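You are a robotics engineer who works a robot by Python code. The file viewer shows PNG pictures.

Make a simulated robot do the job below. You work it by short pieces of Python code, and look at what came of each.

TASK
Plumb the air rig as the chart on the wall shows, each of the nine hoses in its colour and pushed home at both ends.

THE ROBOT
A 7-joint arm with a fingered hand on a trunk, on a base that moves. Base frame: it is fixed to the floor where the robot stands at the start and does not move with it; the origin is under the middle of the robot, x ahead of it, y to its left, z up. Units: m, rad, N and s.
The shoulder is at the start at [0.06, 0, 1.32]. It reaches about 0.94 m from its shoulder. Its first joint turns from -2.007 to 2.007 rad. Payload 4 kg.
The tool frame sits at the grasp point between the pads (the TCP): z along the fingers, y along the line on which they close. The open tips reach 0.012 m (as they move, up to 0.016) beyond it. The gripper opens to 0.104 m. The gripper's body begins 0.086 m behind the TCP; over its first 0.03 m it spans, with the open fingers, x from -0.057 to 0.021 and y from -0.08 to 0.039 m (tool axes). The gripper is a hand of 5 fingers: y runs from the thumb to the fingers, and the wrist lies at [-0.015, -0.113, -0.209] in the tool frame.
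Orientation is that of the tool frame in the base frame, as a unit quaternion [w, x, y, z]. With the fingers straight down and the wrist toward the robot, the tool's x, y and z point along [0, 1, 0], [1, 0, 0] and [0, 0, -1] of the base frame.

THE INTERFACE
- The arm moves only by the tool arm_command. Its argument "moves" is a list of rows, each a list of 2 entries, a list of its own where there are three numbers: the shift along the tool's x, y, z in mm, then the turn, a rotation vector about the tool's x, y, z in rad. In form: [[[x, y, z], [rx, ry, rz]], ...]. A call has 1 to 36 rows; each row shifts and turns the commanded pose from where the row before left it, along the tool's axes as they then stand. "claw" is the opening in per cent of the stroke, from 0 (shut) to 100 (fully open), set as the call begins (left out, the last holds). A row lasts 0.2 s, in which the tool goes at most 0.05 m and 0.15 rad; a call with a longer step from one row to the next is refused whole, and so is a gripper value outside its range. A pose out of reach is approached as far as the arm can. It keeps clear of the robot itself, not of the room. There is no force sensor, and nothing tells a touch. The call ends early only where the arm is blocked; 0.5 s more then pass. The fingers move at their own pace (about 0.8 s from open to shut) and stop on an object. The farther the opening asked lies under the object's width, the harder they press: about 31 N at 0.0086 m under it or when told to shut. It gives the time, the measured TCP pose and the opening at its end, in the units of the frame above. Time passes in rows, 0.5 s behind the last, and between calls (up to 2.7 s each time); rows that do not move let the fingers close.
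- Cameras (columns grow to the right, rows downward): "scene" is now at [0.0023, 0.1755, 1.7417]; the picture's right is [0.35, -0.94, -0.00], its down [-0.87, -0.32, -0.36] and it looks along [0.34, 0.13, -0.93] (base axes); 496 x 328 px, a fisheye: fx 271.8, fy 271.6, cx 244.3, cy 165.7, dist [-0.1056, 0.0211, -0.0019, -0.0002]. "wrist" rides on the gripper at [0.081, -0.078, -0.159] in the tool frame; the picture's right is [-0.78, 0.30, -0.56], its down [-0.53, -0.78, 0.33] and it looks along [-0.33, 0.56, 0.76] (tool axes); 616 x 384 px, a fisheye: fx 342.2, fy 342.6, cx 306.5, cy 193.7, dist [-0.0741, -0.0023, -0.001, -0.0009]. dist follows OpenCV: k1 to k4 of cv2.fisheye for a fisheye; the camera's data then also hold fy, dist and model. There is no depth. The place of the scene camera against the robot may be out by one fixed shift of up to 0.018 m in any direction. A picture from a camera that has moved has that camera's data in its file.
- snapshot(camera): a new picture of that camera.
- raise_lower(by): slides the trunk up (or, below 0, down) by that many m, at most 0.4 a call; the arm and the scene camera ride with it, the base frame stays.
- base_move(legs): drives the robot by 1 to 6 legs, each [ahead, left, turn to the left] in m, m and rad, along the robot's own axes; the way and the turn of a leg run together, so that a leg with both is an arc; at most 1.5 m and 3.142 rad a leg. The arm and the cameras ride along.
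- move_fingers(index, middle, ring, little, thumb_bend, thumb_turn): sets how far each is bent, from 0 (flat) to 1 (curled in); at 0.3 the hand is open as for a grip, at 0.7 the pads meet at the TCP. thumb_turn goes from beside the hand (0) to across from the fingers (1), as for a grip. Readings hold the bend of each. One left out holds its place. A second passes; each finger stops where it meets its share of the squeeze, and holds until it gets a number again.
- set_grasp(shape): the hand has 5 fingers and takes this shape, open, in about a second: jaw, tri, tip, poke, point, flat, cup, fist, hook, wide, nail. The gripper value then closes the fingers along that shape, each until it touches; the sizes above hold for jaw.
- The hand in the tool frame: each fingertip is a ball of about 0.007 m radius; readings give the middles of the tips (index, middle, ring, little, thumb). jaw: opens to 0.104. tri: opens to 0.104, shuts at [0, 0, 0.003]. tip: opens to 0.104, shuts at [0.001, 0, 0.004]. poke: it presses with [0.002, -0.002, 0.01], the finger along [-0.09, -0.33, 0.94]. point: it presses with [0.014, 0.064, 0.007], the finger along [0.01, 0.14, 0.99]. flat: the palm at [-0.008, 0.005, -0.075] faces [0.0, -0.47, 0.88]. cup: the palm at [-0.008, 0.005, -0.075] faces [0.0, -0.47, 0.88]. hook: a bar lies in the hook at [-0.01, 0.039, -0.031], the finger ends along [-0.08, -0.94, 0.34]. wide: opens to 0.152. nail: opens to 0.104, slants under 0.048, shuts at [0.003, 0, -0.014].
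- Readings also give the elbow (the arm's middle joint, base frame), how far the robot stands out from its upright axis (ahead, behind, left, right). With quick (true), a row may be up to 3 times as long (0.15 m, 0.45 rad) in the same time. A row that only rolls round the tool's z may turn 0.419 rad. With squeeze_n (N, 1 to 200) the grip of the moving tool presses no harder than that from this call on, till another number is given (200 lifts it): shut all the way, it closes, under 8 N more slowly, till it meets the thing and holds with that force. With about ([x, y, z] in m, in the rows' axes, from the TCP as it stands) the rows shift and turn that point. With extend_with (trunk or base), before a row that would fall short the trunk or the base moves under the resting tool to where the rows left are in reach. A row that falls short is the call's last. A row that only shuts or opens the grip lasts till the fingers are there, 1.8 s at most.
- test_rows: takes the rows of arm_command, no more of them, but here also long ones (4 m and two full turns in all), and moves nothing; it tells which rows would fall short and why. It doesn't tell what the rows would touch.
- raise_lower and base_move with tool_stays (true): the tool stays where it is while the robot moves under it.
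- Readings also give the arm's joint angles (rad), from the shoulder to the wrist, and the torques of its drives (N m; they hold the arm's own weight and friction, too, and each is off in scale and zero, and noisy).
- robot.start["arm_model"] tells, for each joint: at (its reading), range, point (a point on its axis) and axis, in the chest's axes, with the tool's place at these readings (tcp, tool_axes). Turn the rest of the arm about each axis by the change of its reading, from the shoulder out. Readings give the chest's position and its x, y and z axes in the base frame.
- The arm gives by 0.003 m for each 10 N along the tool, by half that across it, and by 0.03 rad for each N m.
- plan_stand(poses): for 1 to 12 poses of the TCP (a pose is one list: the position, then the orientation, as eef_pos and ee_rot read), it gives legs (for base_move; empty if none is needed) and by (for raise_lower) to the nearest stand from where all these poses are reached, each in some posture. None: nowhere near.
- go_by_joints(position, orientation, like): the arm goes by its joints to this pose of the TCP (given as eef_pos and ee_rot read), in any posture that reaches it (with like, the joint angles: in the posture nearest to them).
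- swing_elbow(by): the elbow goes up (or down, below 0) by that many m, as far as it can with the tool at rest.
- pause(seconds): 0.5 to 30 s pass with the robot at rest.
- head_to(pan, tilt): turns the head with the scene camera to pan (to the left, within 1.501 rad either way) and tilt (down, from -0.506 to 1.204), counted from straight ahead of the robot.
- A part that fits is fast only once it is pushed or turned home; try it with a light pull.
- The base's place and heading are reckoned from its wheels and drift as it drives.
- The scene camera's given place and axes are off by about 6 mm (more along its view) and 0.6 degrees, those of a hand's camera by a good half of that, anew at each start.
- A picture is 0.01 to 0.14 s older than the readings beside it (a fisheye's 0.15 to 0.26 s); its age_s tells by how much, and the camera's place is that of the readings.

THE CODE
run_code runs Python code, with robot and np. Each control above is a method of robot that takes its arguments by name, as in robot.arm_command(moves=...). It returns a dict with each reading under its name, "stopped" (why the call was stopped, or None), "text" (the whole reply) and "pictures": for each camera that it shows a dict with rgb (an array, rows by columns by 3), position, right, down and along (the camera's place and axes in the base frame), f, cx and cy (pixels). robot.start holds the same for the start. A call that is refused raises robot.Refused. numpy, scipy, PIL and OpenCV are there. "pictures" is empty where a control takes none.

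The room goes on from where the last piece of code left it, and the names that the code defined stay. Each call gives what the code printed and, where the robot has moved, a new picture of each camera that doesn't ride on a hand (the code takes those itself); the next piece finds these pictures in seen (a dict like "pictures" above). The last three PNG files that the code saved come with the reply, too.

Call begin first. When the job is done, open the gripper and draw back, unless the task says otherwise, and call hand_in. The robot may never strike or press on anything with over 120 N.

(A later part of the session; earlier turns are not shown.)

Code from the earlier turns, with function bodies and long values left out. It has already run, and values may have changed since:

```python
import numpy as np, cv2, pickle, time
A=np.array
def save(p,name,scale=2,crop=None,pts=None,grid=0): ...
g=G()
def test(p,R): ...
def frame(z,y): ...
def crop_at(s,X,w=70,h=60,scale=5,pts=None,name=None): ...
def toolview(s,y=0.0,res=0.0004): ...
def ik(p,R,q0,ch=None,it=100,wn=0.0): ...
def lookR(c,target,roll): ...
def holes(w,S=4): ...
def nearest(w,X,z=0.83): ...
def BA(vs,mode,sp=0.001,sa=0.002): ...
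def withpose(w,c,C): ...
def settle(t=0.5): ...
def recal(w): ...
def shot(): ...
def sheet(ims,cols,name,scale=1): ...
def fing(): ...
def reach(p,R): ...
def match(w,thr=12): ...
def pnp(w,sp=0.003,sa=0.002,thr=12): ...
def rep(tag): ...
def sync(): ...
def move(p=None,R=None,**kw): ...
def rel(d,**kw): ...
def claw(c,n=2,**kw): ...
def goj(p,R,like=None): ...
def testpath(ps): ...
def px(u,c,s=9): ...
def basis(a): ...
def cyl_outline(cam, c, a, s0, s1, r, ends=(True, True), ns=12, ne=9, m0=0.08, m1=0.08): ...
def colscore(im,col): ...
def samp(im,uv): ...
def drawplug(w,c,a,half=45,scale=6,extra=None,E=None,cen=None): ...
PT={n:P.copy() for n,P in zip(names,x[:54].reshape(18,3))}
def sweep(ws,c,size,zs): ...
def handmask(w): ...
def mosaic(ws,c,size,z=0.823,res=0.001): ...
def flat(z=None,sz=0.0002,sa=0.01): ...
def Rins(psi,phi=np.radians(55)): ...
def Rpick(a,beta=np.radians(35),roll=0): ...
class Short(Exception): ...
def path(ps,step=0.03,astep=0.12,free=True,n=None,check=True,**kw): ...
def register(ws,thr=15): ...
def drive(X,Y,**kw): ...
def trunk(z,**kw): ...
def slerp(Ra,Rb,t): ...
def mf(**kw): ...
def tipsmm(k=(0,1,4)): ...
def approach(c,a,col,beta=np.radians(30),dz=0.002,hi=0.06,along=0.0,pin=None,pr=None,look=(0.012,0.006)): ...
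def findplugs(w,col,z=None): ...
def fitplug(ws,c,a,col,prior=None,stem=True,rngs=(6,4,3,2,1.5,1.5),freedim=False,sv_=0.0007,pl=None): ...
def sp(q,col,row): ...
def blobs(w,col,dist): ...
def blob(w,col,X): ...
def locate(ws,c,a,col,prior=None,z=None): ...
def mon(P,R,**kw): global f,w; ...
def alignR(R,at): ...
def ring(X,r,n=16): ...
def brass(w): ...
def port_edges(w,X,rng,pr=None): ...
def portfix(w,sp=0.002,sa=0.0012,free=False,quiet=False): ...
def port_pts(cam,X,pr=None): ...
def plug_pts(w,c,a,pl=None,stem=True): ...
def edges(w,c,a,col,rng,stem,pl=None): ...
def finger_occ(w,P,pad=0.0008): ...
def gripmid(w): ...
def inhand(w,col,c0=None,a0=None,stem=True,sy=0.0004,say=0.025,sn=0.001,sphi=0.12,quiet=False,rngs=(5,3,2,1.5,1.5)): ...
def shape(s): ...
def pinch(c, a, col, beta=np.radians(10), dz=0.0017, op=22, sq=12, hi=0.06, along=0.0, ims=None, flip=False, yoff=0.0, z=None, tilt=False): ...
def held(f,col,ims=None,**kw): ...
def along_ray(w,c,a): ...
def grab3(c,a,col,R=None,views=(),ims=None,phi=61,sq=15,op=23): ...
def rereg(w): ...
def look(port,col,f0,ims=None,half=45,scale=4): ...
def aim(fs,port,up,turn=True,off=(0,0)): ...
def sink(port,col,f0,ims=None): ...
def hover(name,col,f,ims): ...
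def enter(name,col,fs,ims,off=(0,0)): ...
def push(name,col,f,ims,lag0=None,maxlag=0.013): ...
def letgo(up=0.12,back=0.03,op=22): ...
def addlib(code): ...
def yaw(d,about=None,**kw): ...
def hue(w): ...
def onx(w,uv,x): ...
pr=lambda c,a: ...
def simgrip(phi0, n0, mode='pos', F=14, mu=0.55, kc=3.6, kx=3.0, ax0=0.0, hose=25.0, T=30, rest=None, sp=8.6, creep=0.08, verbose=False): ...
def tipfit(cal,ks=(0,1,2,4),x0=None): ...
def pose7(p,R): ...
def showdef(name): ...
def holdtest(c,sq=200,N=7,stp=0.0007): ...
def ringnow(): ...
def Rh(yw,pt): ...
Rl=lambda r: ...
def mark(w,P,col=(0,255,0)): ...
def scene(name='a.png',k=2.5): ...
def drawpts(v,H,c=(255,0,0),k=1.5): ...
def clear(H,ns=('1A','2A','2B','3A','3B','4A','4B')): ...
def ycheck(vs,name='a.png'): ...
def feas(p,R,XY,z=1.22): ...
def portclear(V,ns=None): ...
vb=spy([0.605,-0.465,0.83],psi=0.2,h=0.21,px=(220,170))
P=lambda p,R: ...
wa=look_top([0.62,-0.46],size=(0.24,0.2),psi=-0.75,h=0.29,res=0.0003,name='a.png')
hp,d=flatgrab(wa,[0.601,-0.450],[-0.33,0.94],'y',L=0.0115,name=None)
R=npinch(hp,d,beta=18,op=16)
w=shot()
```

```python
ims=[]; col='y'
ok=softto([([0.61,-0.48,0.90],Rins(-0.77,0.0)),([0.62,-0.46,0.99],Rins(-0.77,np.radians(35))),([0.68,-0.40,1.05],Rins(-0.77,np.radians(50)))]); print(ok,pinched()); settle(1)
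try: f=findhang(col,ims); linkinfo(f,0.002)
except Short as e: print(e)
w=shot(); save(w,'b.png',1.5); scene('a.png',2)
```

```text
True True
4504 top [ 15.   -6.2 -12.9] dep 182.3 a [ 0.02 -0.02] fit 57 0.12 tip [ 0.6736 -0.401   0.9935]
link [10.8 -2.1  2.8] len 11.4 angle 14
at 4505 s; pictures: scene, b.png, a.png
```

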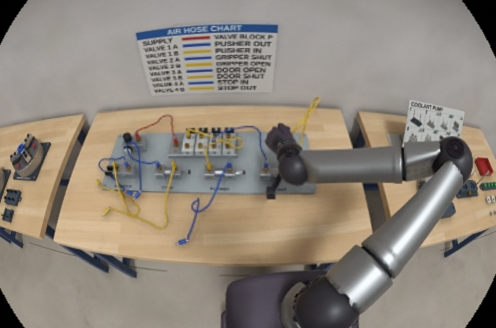

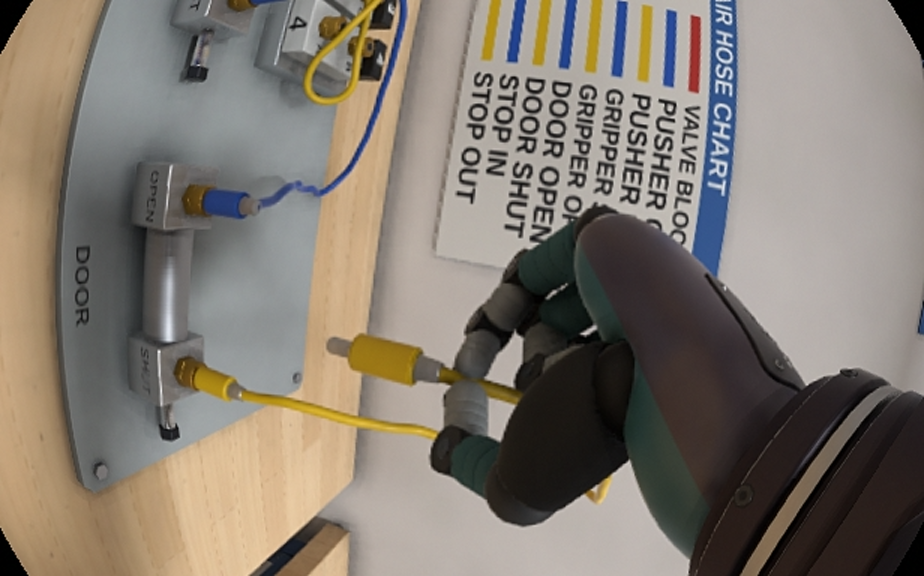

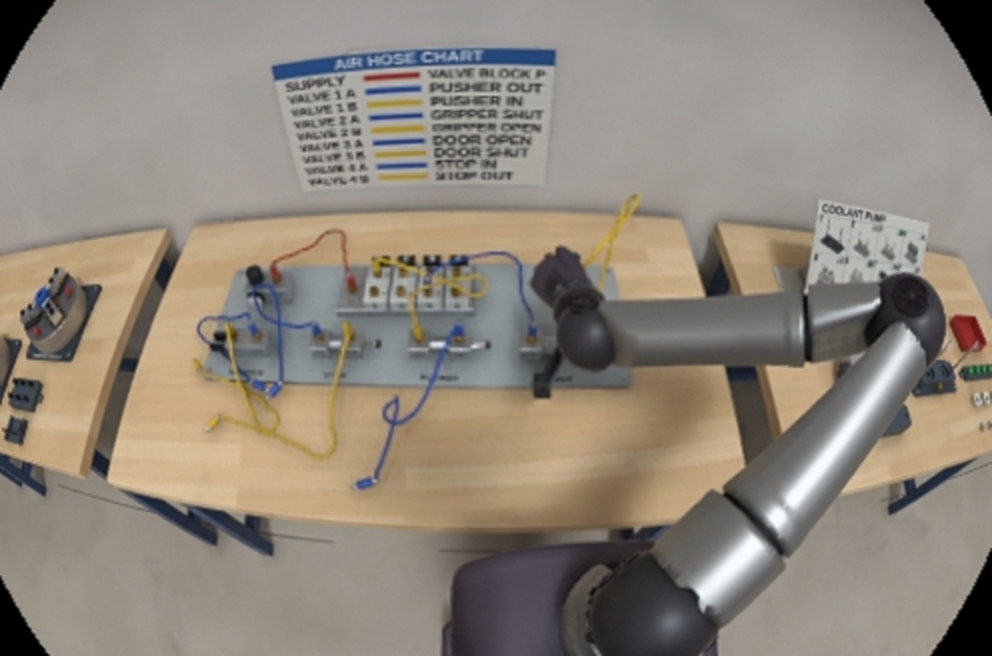

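```python
print([k for k in g.last if 'elbow' in k],g.last.get('elbow'))
name='3B'; port=PT[name]
ok=softto([([0.76,-0.31,1.05],Rins(-0.77,np.radians(54))),([0.82,-0.23,1.04],Rins(-0.77,np.radians(56)))]); print(ok,pinched()); settle(1)
w=shot(); save(w,'b.png',1.5); scene('a.png',2); print(g.q.round(2))
```

```text
['elbow'] [0.6991, -0.3545, 1.3639]
True True
[ 0.27  1.32  1.15  1.62  0.58 -1.13 -2.48]
at 4523 s; pictures: scene, b.png, a.png
```

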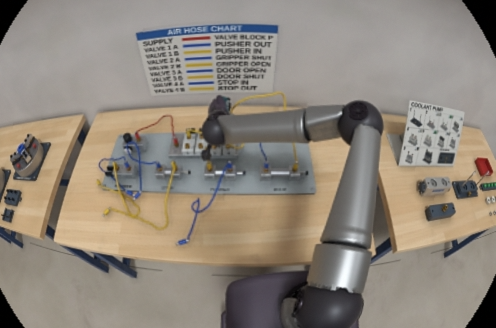

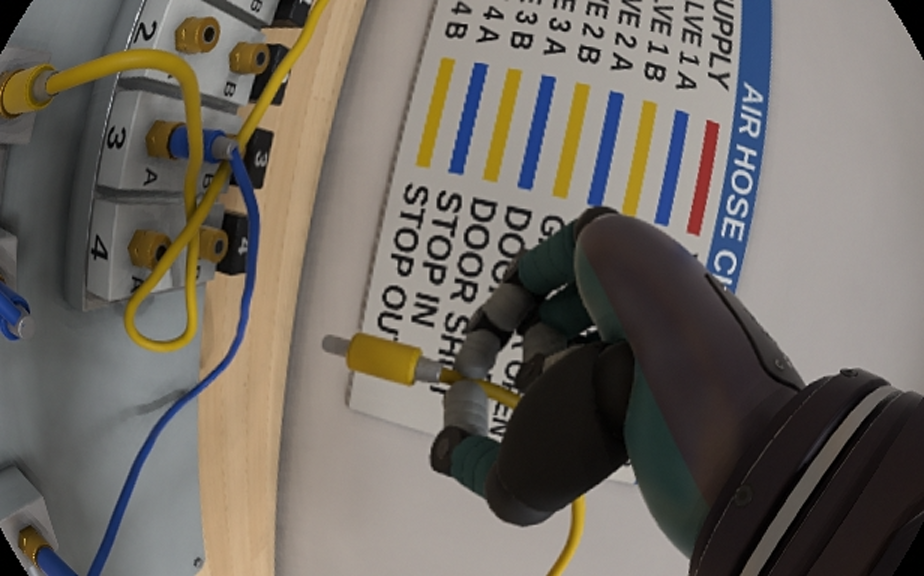

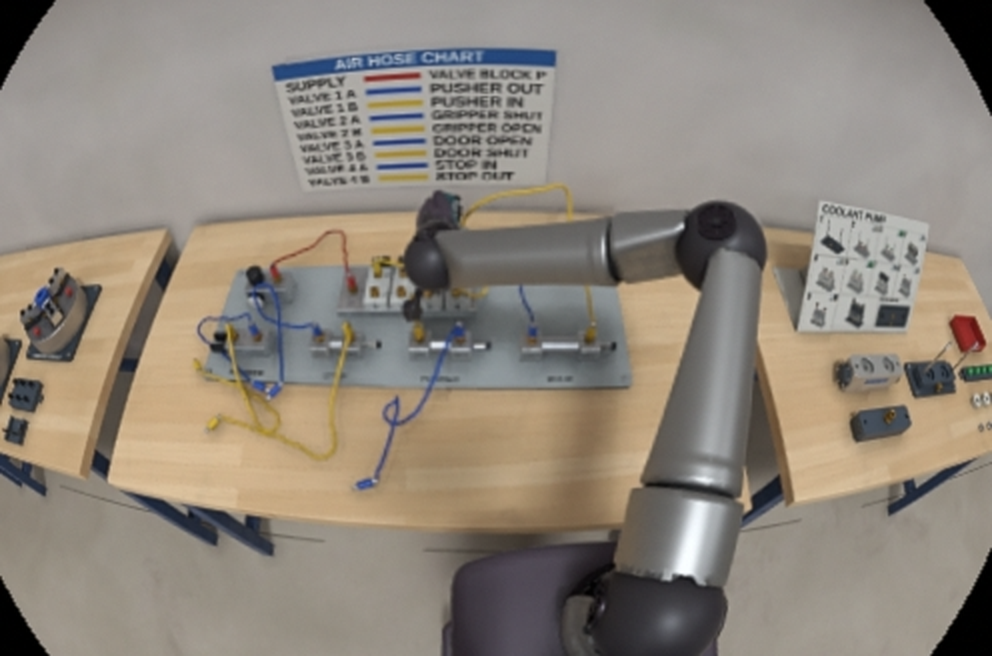

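```python
R=Rins(-0.88,np.radians(57)); ok=softto([(port+[0.004,0.003,0.125],R)]); print(ok,pinched()); settle(1)
ims=[]; f=findhang(col,ims); linkinfo(f,0.002)
p,R=hangpose(name,f,R,0.04); move(p,R,step=0.008,free=False); settle(1.5)
f=hang(col,f['top'],ims,fix=True,port=port); linkinfo(f,0.002); print((g.p-g.cp)*1000)
sheet(ims,3,'a.png'); save(f['w'],'b.png',1.5)
```

```text
True True
4533 top [ 14.3  -6.7 -12.2] dep 182.9 a [ 0.07 -0.02] fit 57 0.13 tip [ 0.8653 -0.1641  0.9588]
link [10.1 -1.5  3.4] len 10.7 angle 19
4537 top [ 14.1  -6.4 -11.5] dep 183.7 a [ 0.03 -0.01] fit 55 0.12 tip [ 1.5  0.1 41.2]
link [ 9.8 -1.1  4.1] len 10.7 angle 23
[-0.5653  0.9124  0.929 ]
at 4538 s; pictures: scene, a.png, b.png
```

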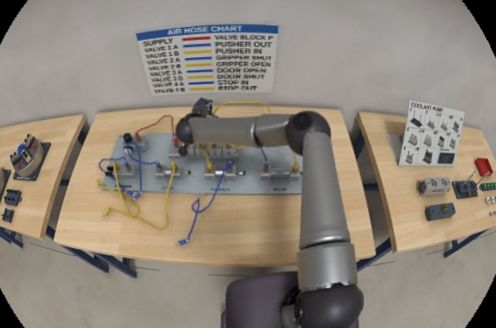

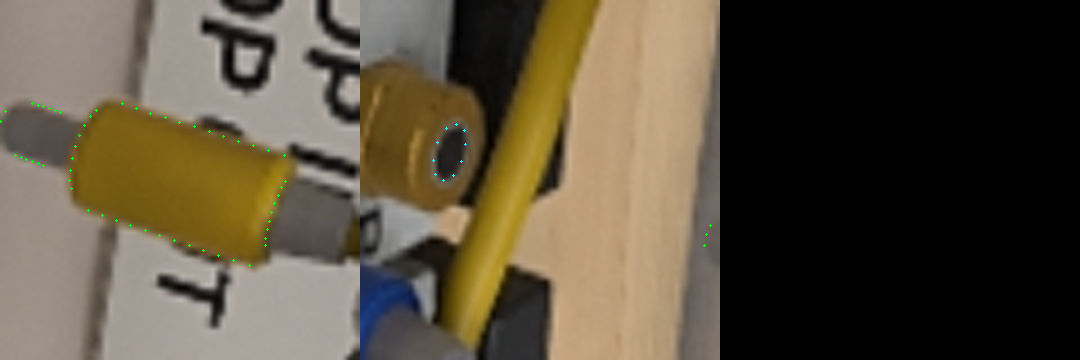

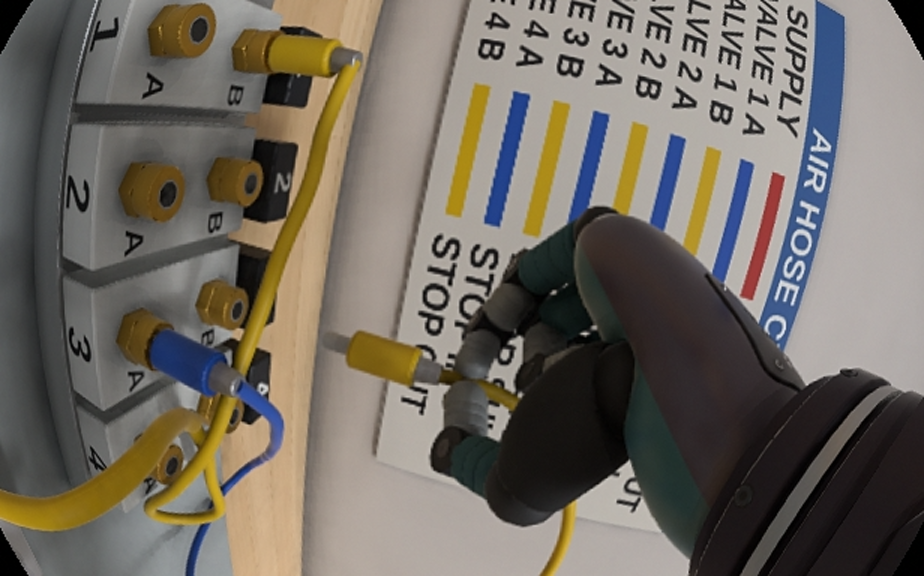

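```python
ims=[]; deps=[0.1823,0.1829,0.1837]
for up in (0.02,0.006):
    move(g.cp+(port+[0,0,up]-f['tip']-f['ray']*0.0015),None,step=0.005,free=False); settle(1); f=hang(col,f['top'],ims,fix=True,port=port); print((g.p-g.cp)*1000)
sheet(ims,3,'a.png'); save(f['w'],'b.png',1.5)
```

```text
4541 top [ 14.1  -6.4 -11.5] dep 183.7 a [ 0.04 -0.02] fit 57 0.18 tip [-0.7 -1.  20.8]
[ 0.768  -0.8924  1.8749]
4544 top [ 14.3  -6.6 -12. ] dep 183.1 a [ 0.04 -0.01] fit 49 0.23 tip [-1.9  1.6  5.6]
[-0.7303 -1.0621  1.0893]
at 4544 s; pictures: scene, a.png, b.png
```

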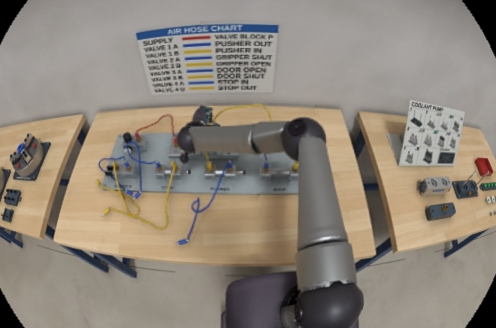

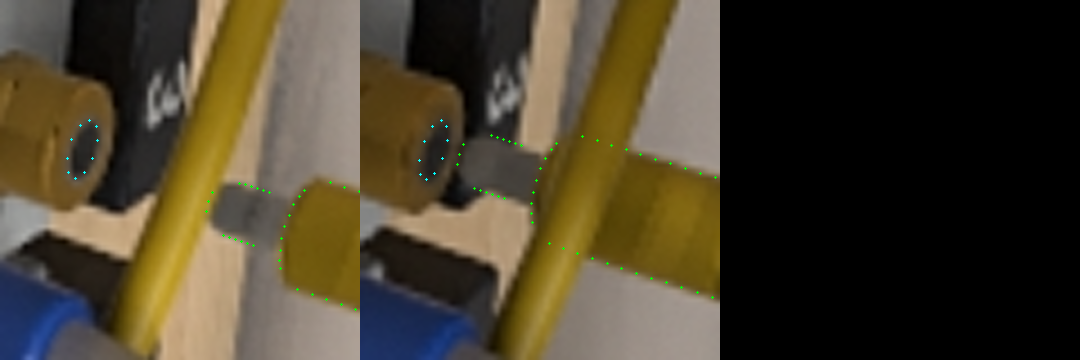

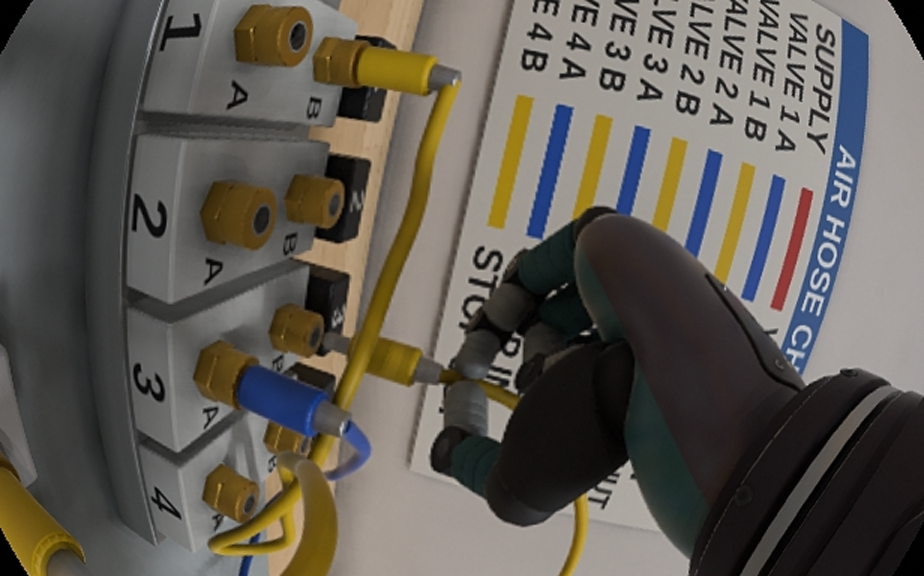

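```python
ims=[]
try:
    f=enter4(name,col,f,ims,deps=deps,b=0.0015,tries=4)
except Short as e: print(e)
sheet(ims[-10:],5,'a.png'); print(tipsmm())
```

```text
try 0 b 1.5 [ 0.2 -0.2  4.2] top [ 14.   -6.2 -11.1] a [ 0.02 -0.01]
   ex 2.0 up 0.9 side 0.1 dep -0.1 da [0.02 0.  ] F [ 0.9  0.  -4.5]
   ex 4.5 up 0.7 side 0.1 dep 0.2 da [ 0.04 -0.01] F [ 0.4 -0.2 -6.3]
miss
  try 1 b -0.7 [-0.6 -0.2  2.7] top [ 14.   -6.2 -11.3] a [ 0.02 -0.01]
   ex 2.0 up 1.0 side -0.5 dep -0.6 da [ 0.02 -0.01] F [ 0.3  0.1 -3.2]
   ex 4.5 up 0.9 side -0.5 dep -0.3 da [ 0.02 -0.02] F [ 0.3  0.  -5.2]
miss
  try 2 b 3.7 [-0.2 -0.2  3.1] top [ 13.9  -6.  -11.1] a [ 0.02 -0.01]
   ex 2.0 up -1.8 side -0.0 dep 3.4 da [ 0.04 -0.01] F [-0.1  0.  -0.6]
   ex 4.5 up -2.6 side 0.0 dep 2.7 da [0.04 0.01] F [-0.5 -0.  -1.5]
   ex 7.0 up -3.4 side -0.1 dep 3.2 da [ 0.04 -0.01] F [-0.1  0.1 -3.3]
   ex 9.5 up -5.4 side -0.0 dep 2.8 da [-0.01 -0.02] F [-0.5 -0.  -3.3]
IN 3B
[[3.9, 3.8, -13.1], [-8.6, -2.8, -58.6], [3.1, -12.6, -14.7]]
at 4570 s; pictures: scene, a.png
```

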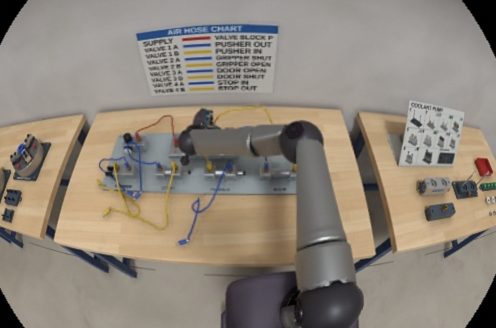

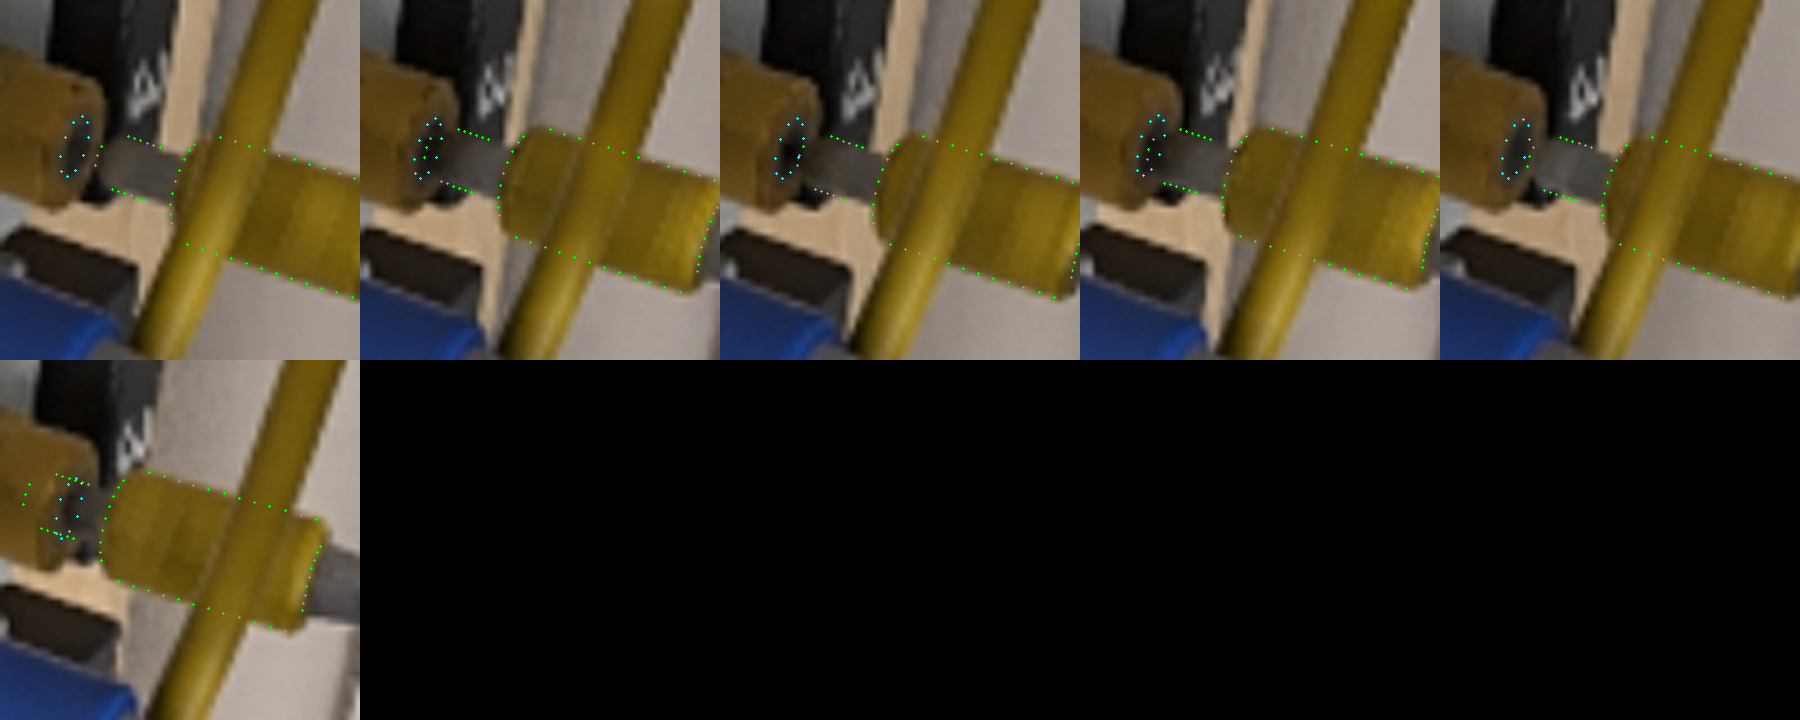

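```python
ims=[]
try: f=pushhose(name,col,f,ims,Fok=12)
except Short as e: print(e)
sheet(ims[-5:],5,'a.png'); print(tipsmm()); save(shot(),'b.png',1.5)
```

```text
4570 gap 6.2 scan 6.6 dz 1.0 a [ 0.   -0.02] fit 36 78 grip-c [ 2.1 -0.4 30. ] tq -20.2
4572 gap 4.7 scan 5.0 dz 1.0 a [-0.   -0.01] fit 35 86 grip-c [ 1.1  0.1 29.6] tq -19.33
   F [-0.1 -0.  -4.9]
4574 gap 4.2 scan 4.2 dz 0.8 a [0.01 0.01] fit 35 82 grip-c [ 1.2 -0.6 28.1] tq -16.88
   F [-0.4  0.1 -8.1]
4576 gap 3.2 scan 3.0 dz 1.0 a [ 0.05 -0.02] fit 36 83 grip-c [ 1.6 -0.7 27.6] tq -16.21
   F [-0.  -0.1 -9.1]
4579 gap 1.2 scan 1.0 dz 0.2 a [ 0.1  -0.05] fit 30 79 grip-c [ 1.5 -1.  27.3] tq -17.06
   F [-1.   0.5 -7.6]
4581 gap 1.2 scan 1.0 dz 0.0 a [ 0.07 -0.03] fit 30 77 grip-c [ 1.6 -0.5 26.3] tq -13.34
   F [ -2.8   0.  -12. ]
4582 gap -0.0 scan 0.0 dz 1.4 a [ 0.07 -0.04] fit 30 73 grip-c [ 2.2 -0.2 26.1] tq -12.53
   F [  1.1   1.3 -14.8]
4587 gap 1.6 scan 1.8 dz -0.6 a [ 0.03 -0.03] fit 33 86 grip-c [-13.2  27.6  61.7] tq -22.59
3B HOME
[[1.8, 23.3, -14.2], [-8.5, -4.0, -46.6], [1.6, -23.9, -14.2]]
at 4587 s; pictures: scene, a.png, b.png
```

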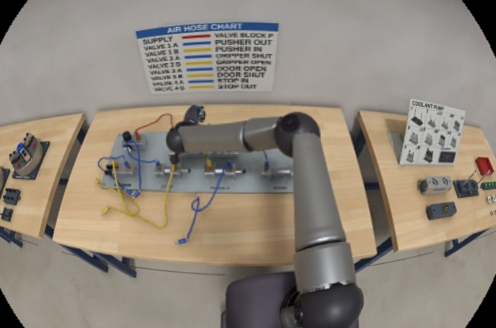

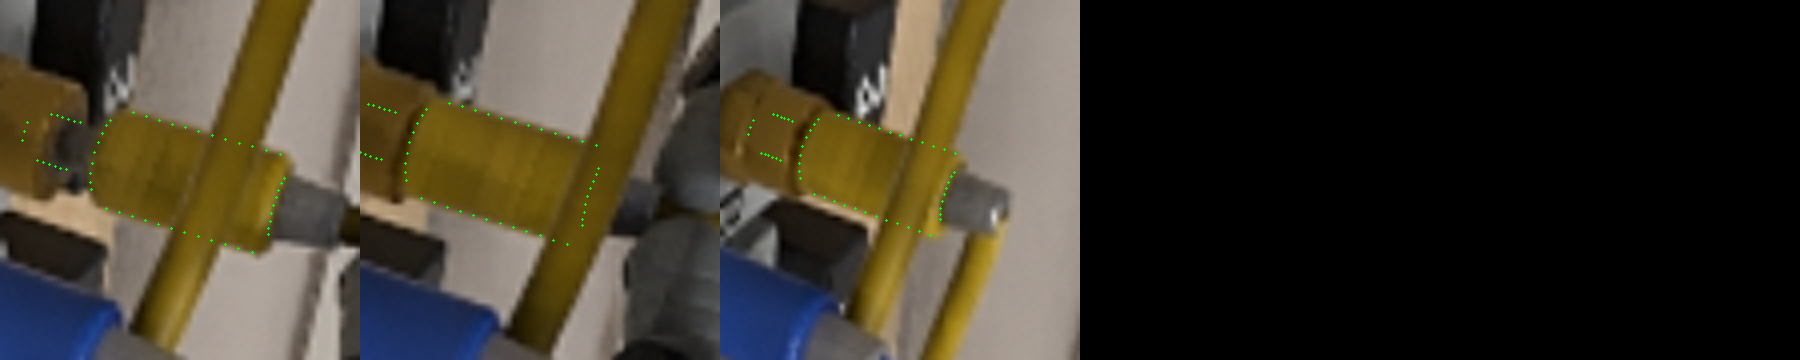

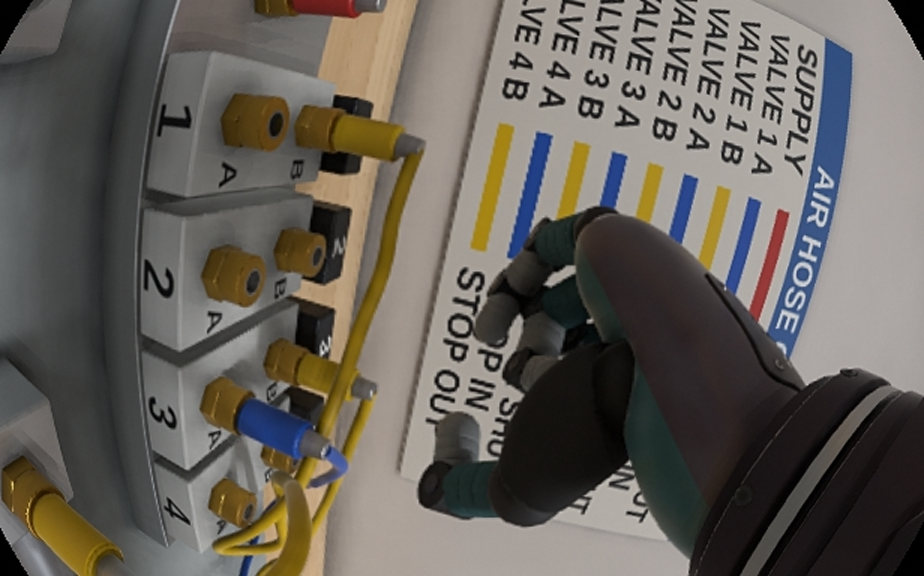

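```python
rel([-0.01,0.01,0.09],check=False); fly(A([0.74,-0.2,1.12]),Rins(-0.5,0.4)); goodpose(A([0.74,-0.2,1.12]),Rins(-0.5,0.4),pref=[-0.2,1.0,-0.3,1.6,-0.5,-0.7,-0.3])
V=vblock(box=((0.68,1.02),(-0.50,0.0),(0.84,1.04)),z=1.09); portclear(V); sheet([v['rgb'] for v in g.vb],2,'b.png')
```

```text
posture [ 0.04  0.55  0.5   1.7  -0.22  0.22 -0.72]
1A ['y 32 mm [ 31. -10.  44.]', 'b 96 mm [  1. -96.   4.]']
2A ['y 17 mm [13. 12. 68.]', 'b 44 mm [  1. -44.   4.]']
2B ['y 9 mm [-7.  6. 18.]', 'b 63 mm [-37. -50.   4.]']
4A ['y 1 mm [ 1. -0.  2.]', 'b 29 mm [21. 20. 50.]']
4B ['y 1 mm [ 1. -0. 28.]', 'b 1 mm [ 1. -0. 12.]']
at 4603 s; pictures: scene, a.png, b.png
```

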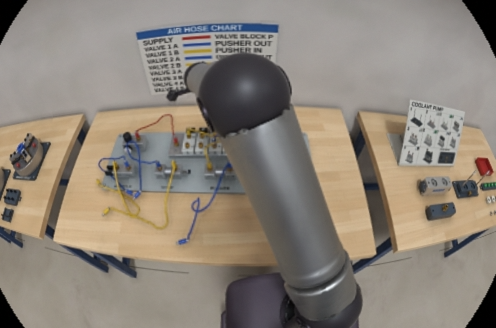

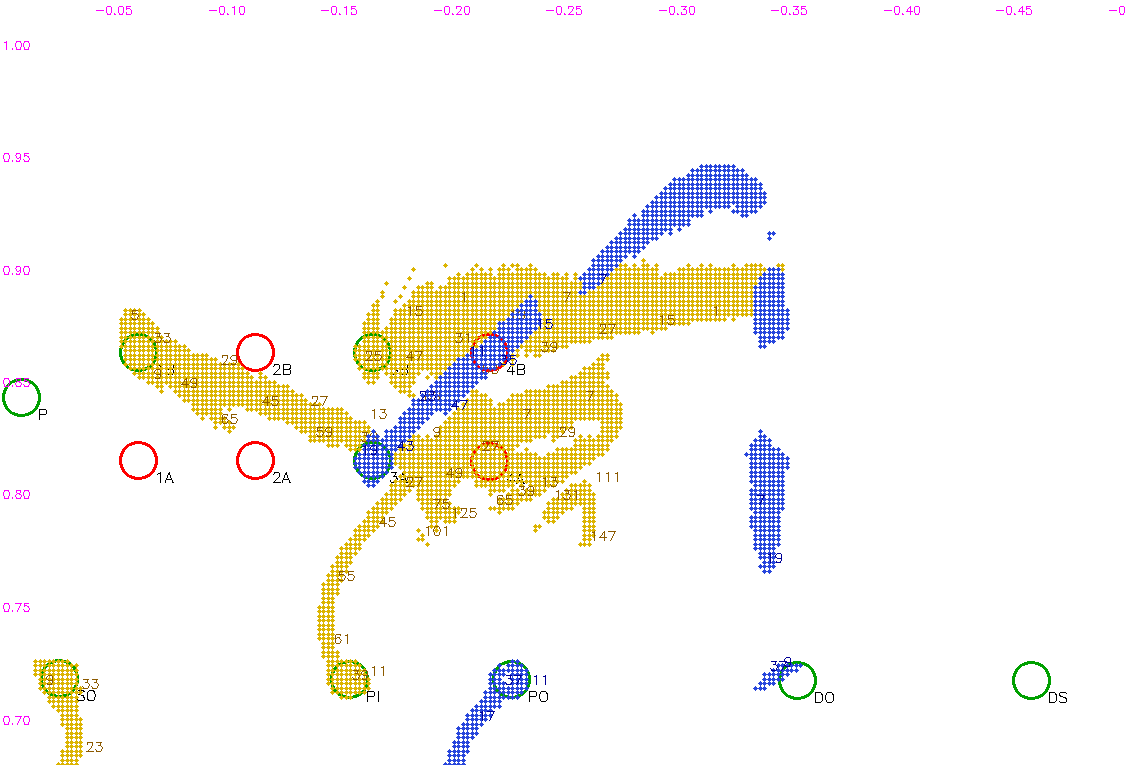

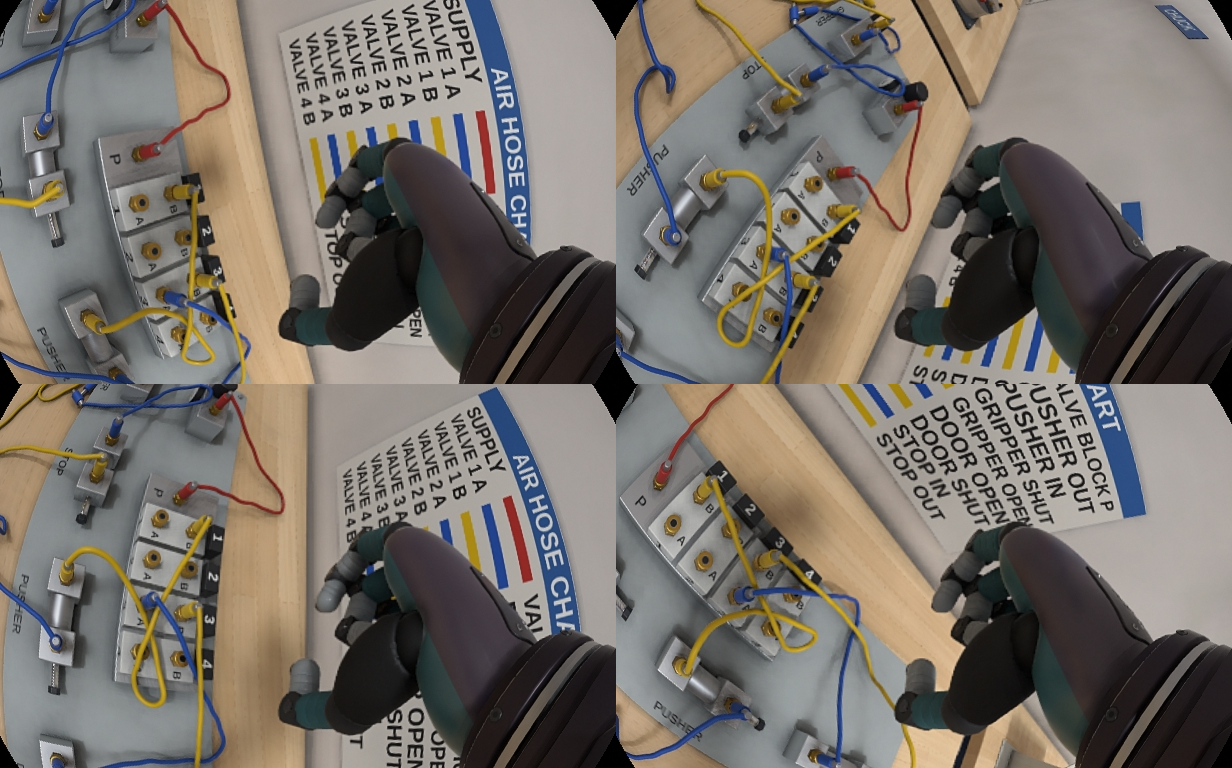

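```python
fly(A([0.70,-0.30,1.12]),Rins(-0.5,0.3)); drive(0.14,0.03); ws=reg3(z=1.08)
fly(A([0.66,0.10,1.12]),Rins(-0.8,0.0))
wa=look_top([0.66,0.17],size=(0.48,0.48),psi=-0.8,h=0.38,res=0.0005,px=(200,150))
```

```text
chest [0.1443 0.0477 1.2205]
register [3, 2, 3] [-1.5 -9.2  0.9  0.2] cost 8.6
register [3, 2, 3] [-0.2 -0.1  0.5  0.2] cost 8.0
at 4623 s; pictures: scene, a.png, b.png
```

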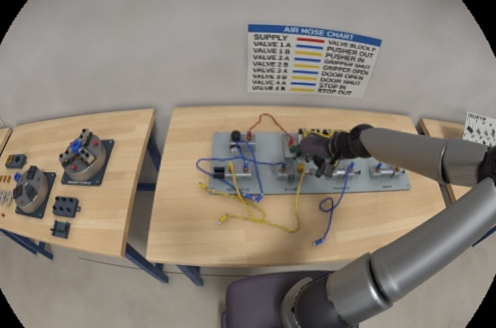

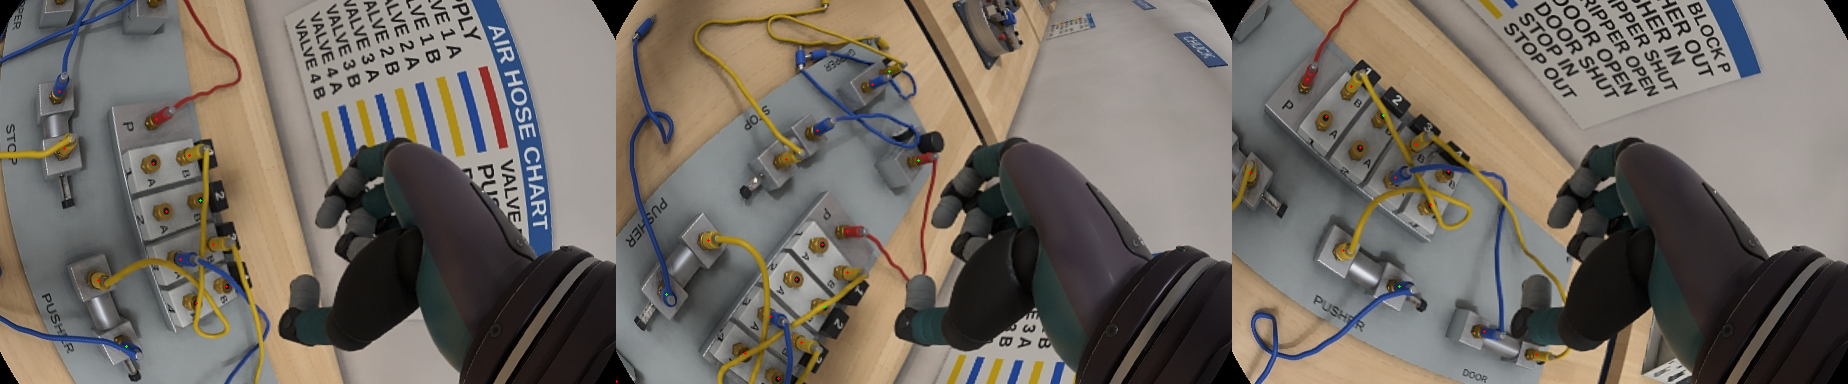

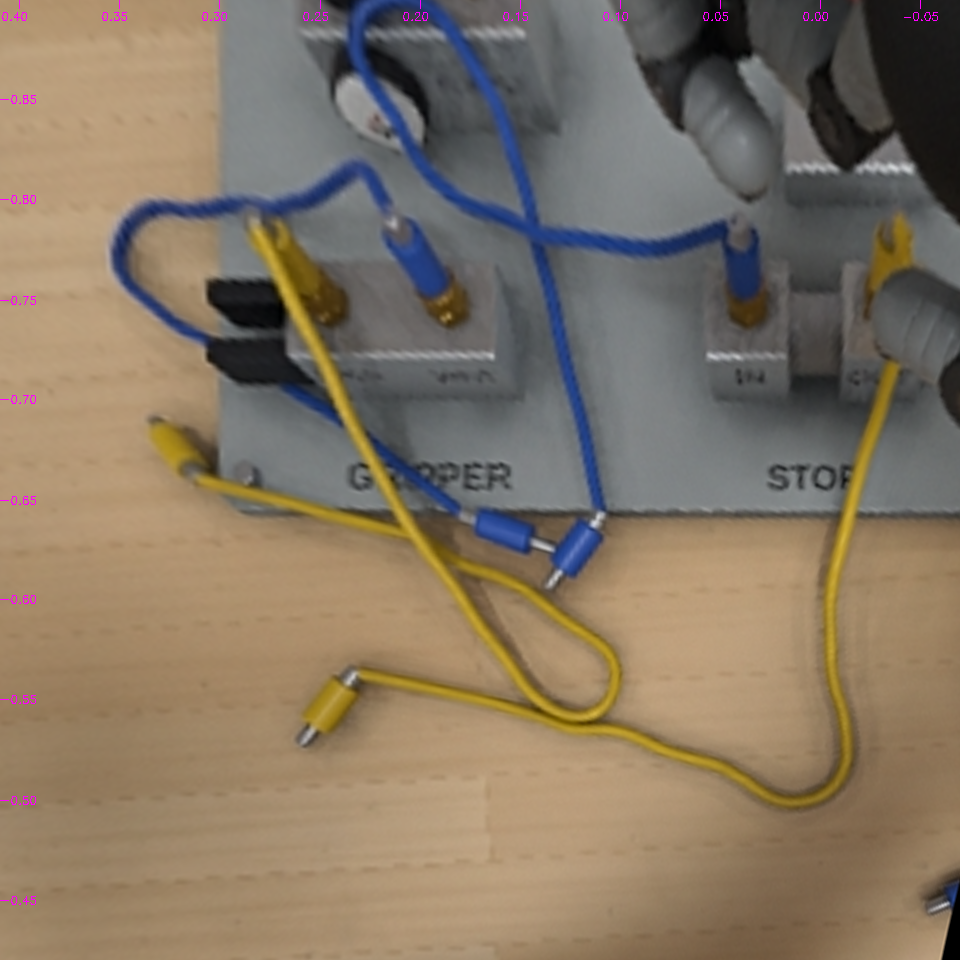

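```python
addlib('''
def track(ps,XY,z=1.22,n=6):
    # follow pinch poses by IK from each start posture; give the worst joint margin
    ch=(A([XY[0],XY[1],z]),chest()[1]); T=[(A(p,float)-R@PNAIL,R) for p,R in ps]; out=[]
    for m,q in postures(*T[0],ch=ch):
        q0=q.copy(); mm=m; ok=True
        for (pa,Ra),(pb,Rb) in zip(T,T[1:]):
            w_=Rot.from_matrix(Ra.T@Rb).as_rotvec()
            for k in range(1,n+1):
                qn,e=ik(pa+(pb-pa)*k/n,Ra@rv(w_*k/n),q,ch,it=22,wn=0.05)
                if e>0.002 or np.abs(qn-q).max()>0.9: ok=False; break
                q=qn; mm=min(mm,np.min(np.minimum(q-_rg[:,0],_rg[:,1]-q)))
            if not ok: break
        if ok: out.append((round(float(mm),2),q0,q))
    return sorted(out,key=lambda t:-t[0])
''')
D_=np.radians
ps=[([0.66,0.30,0.84],Rins(-1.82,D_(-18))),([0.64,0.30,0.95],Rins(-1.7,D_(10))),([0.55,0.22,1.0],Rins(-0.8,D_(35))),([0.62,0.05,1.05],Rins(0.1,D_(45))),(PT['2B']+[0,0,0.12],Rins(0.6,D_(55))),(PT['2B']+[0,0,0.04],Rins(0.6,D_(55)))]
for XY in ((0.14,0.03),(0.14,-0.1),(0.18,-0.1),(0.18,-0.2),(0.14,-0.2)):
    o=track(ps,XY); print(XY,[(m,a.round(1).tolist(),b.round(1).tolist()) for m,a,b in o[:2]])
print({k:v for k,v in g.last.items() if 'stand' in k or 'ahead' in k})
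```

```text
(0.14, 0.03) []
(0.14, -0.1) [(0.36, [-0.7, 1.3, 0.2, 1.4, 1.2, -0.5, -0.3], [0.3, 1.5, 0.0, 0.7, -2.0, -1.4, -0.2]), (0.36, [-1.3, 1.4, -0.7, 1.4, 1.8, 0.1, -0.1], [0.3, 1.5, -0.1, 0.7, -1.9, -1.4, -0.2])]
(0.18, -0.1) [(0.25, [-0.7, 1.2, 0.3, 1.5, 1.1, -0.7, -0.2], [0.3, 1.4, 0.0, 1.0, -2.0, -1.3, -0.3]), (0.25, [-0.3, 1.5, 0.8, 1.5, 0.9, -1.1, -0.5], [0.8, 1.9, 1.7, 1.0, -0.9, 1.2, -2.7])]
(0.18, -0.2) [(0.39, [-0.9, 1.3, 0.2, 1.2, 1.6, -0.6, -0.5], [0.3, 1.3, 0.2, 1.1, -2.0, -1.1, -0.3]), (0.39, [-0.5, 1.6, 0.9, 1.2, 1.0, -1.1, -0.7], [0.7, 1.9, 1.6, 1.1, -0.9, 1.0, -2.5])]
(0.14, -0.2) [(0.4, [-0.9, 1.4, 0.1, 1.1, 1.7, -0.6, -0.7], [0.6, 1.9, 1.7, 0.9, -0.9, 1.1, -2.6]), (0.37, [-0.5, 1.6, 0.9, 1.1, 1.1, -1.0, -0.8], [0.6, 1.9, 1.7, 0.9, -0.8, 1.0, -2.6])]
{'stands out': [0.521, 0.276, 0.276, 0.3]}
at 4623 s; pictures: none, as the robot has not moved
```

```python
fly(A([0.66,0.05,1.12]),Rins(-0.6,0.3)); drive(0.17,-0.18)
goodpose(A([0.72,-0.15,1.12]),Rins(-0.3,0.4),pref=[0.0,1.0,0.0,1.6,-1.5,-0.8,0.3]); ws=reg3(z=1.09)
vs=[]; port=PT['2B']
for psi in (0.2,0.5,0.75):
    R=Rins(psi,np.radians(55)); fly(port+[0,0,0.085]-R@PNAIL,R,1.06); v=portfix(shot(),quiet=True); vs.append(v); print(psi,v['position'].round(3),g.q.round(2))
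rel([0,0,0.07]); sheet([drawpts(v,A([port+[0,0,z] for z in np.arange(0,0.05,0.005)]),k=1.0) for v in vs],2,'b.png')
```

```text
chest [ 0.1753 -0.1874  1.2204]
posture [ 0.14  0.37  0.    1.91 -2.07 -0.67  0.79]
register [2, 3, 2] [ 1.5  4.7 -0.1  2.7] cost 1.8
register [2, 3, 2] [ 0.  -0.  -0.1  1.1] cost 1.5
0.2 [ 0.714 -0.226  0.993] [ 0.71  1.33  0.9   1.46 -2.48 -0.36 -0.09]
0.5 [ 0.754 -0.267  0.993] [ 0.53  1.26  0.61  1.24 -2.41 -0.83 -0.12]
0.75 [ 0.797 -0.29   0.993] [ 0.41  1.32  0.46  0.98 -2.46 -1.19 -0.13]
at 4650 s; pictures: scene, a.png, b.png
```

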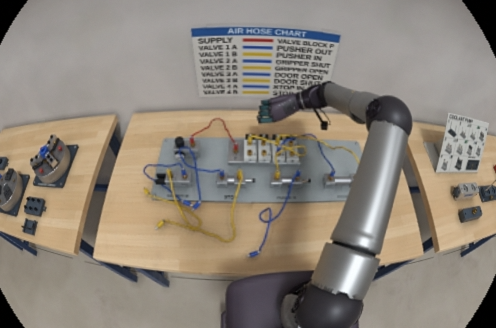

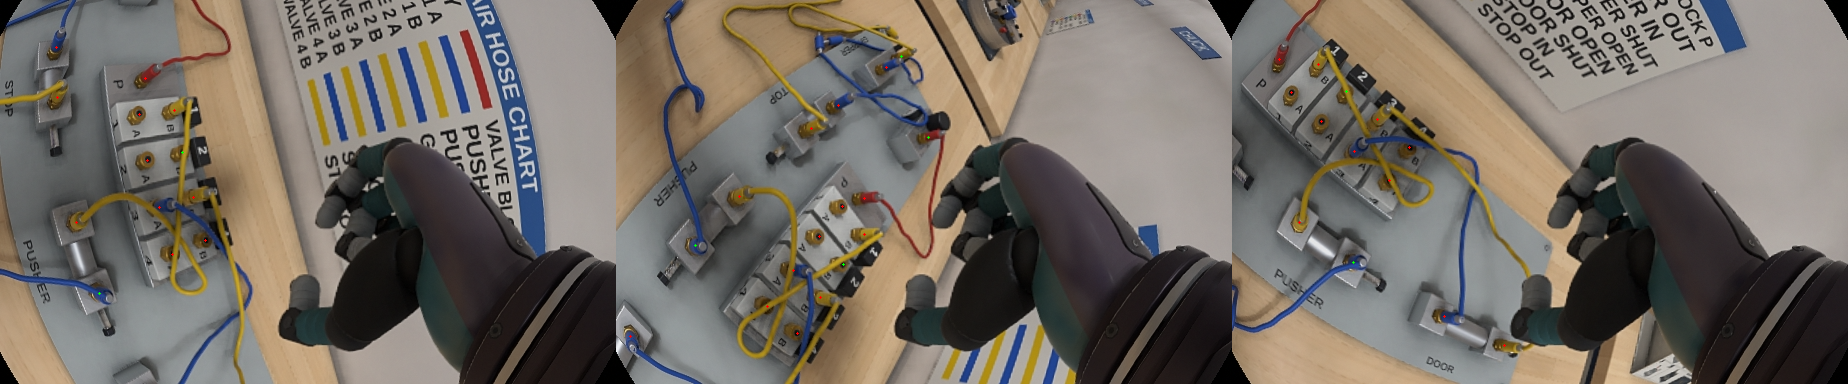

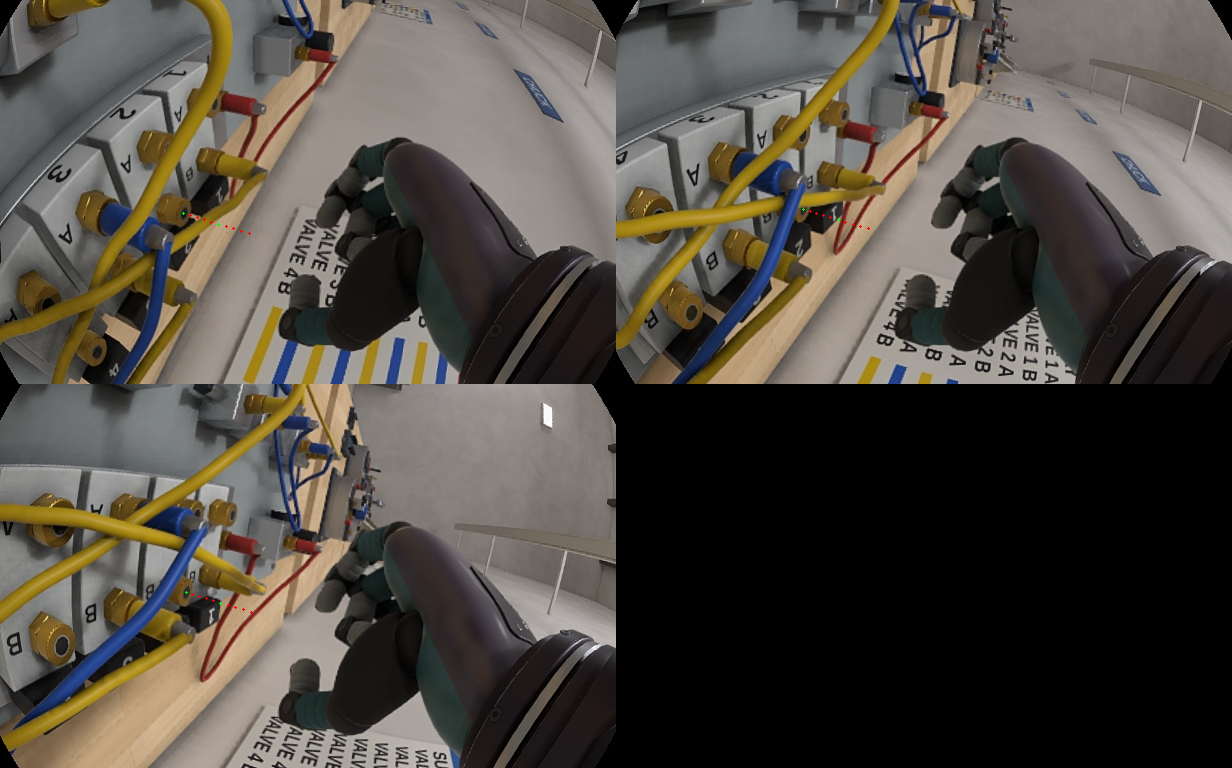

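```python
fly(A([0.66,0.05,1.12]),Rins(-0.8,0.1)); 
R=Rins(-1.75,0.0); p=A([0.60,0.25,1.08])
for m,q in postures(p,R): print(round(m,2),q.round(2))
goodpose(p,R,pref=[-0.9,1.2,0.2,1.3,1.6,-0.4,-0.5])
wa=look_top([0.65,0.28],size=(0.24,0.2),psi=-1.75,h=0.28,res=0.0003,name='a.png'); save(wa,'b.png',1.5); print(g.cp)
```

```text
0.94 [-1.01  0.68  0.05  1.51 -0.85  0.91  1.76]
0.84 [-0.73  0.73  0.47  1.51  2.02 -1.07 -1.25]
0.78 [-0.53  0.83  0.79  1.51 -1.33  1.23  1.95]
0.74 [-0.5   0.86  0.86  1.51  1.77 -1.27 -1.18]
0.56 [-1.4   0.74 -0.52  1.51 -0.38  0.76  1.48]
0.4 [-1.56  0.83 -0.79  1.51 -0.08  0.72  1.27]
0.25 [-1.7   0.98 -1.08  1.51  0.34  0.75  0.99]
posture [-0.71  0.74  0.5   1.51  2.   -1.08 -1.25]
[0.5537 0.2423 0.9425]
at 4662 s; pictures: scene, a.png, b.png
```

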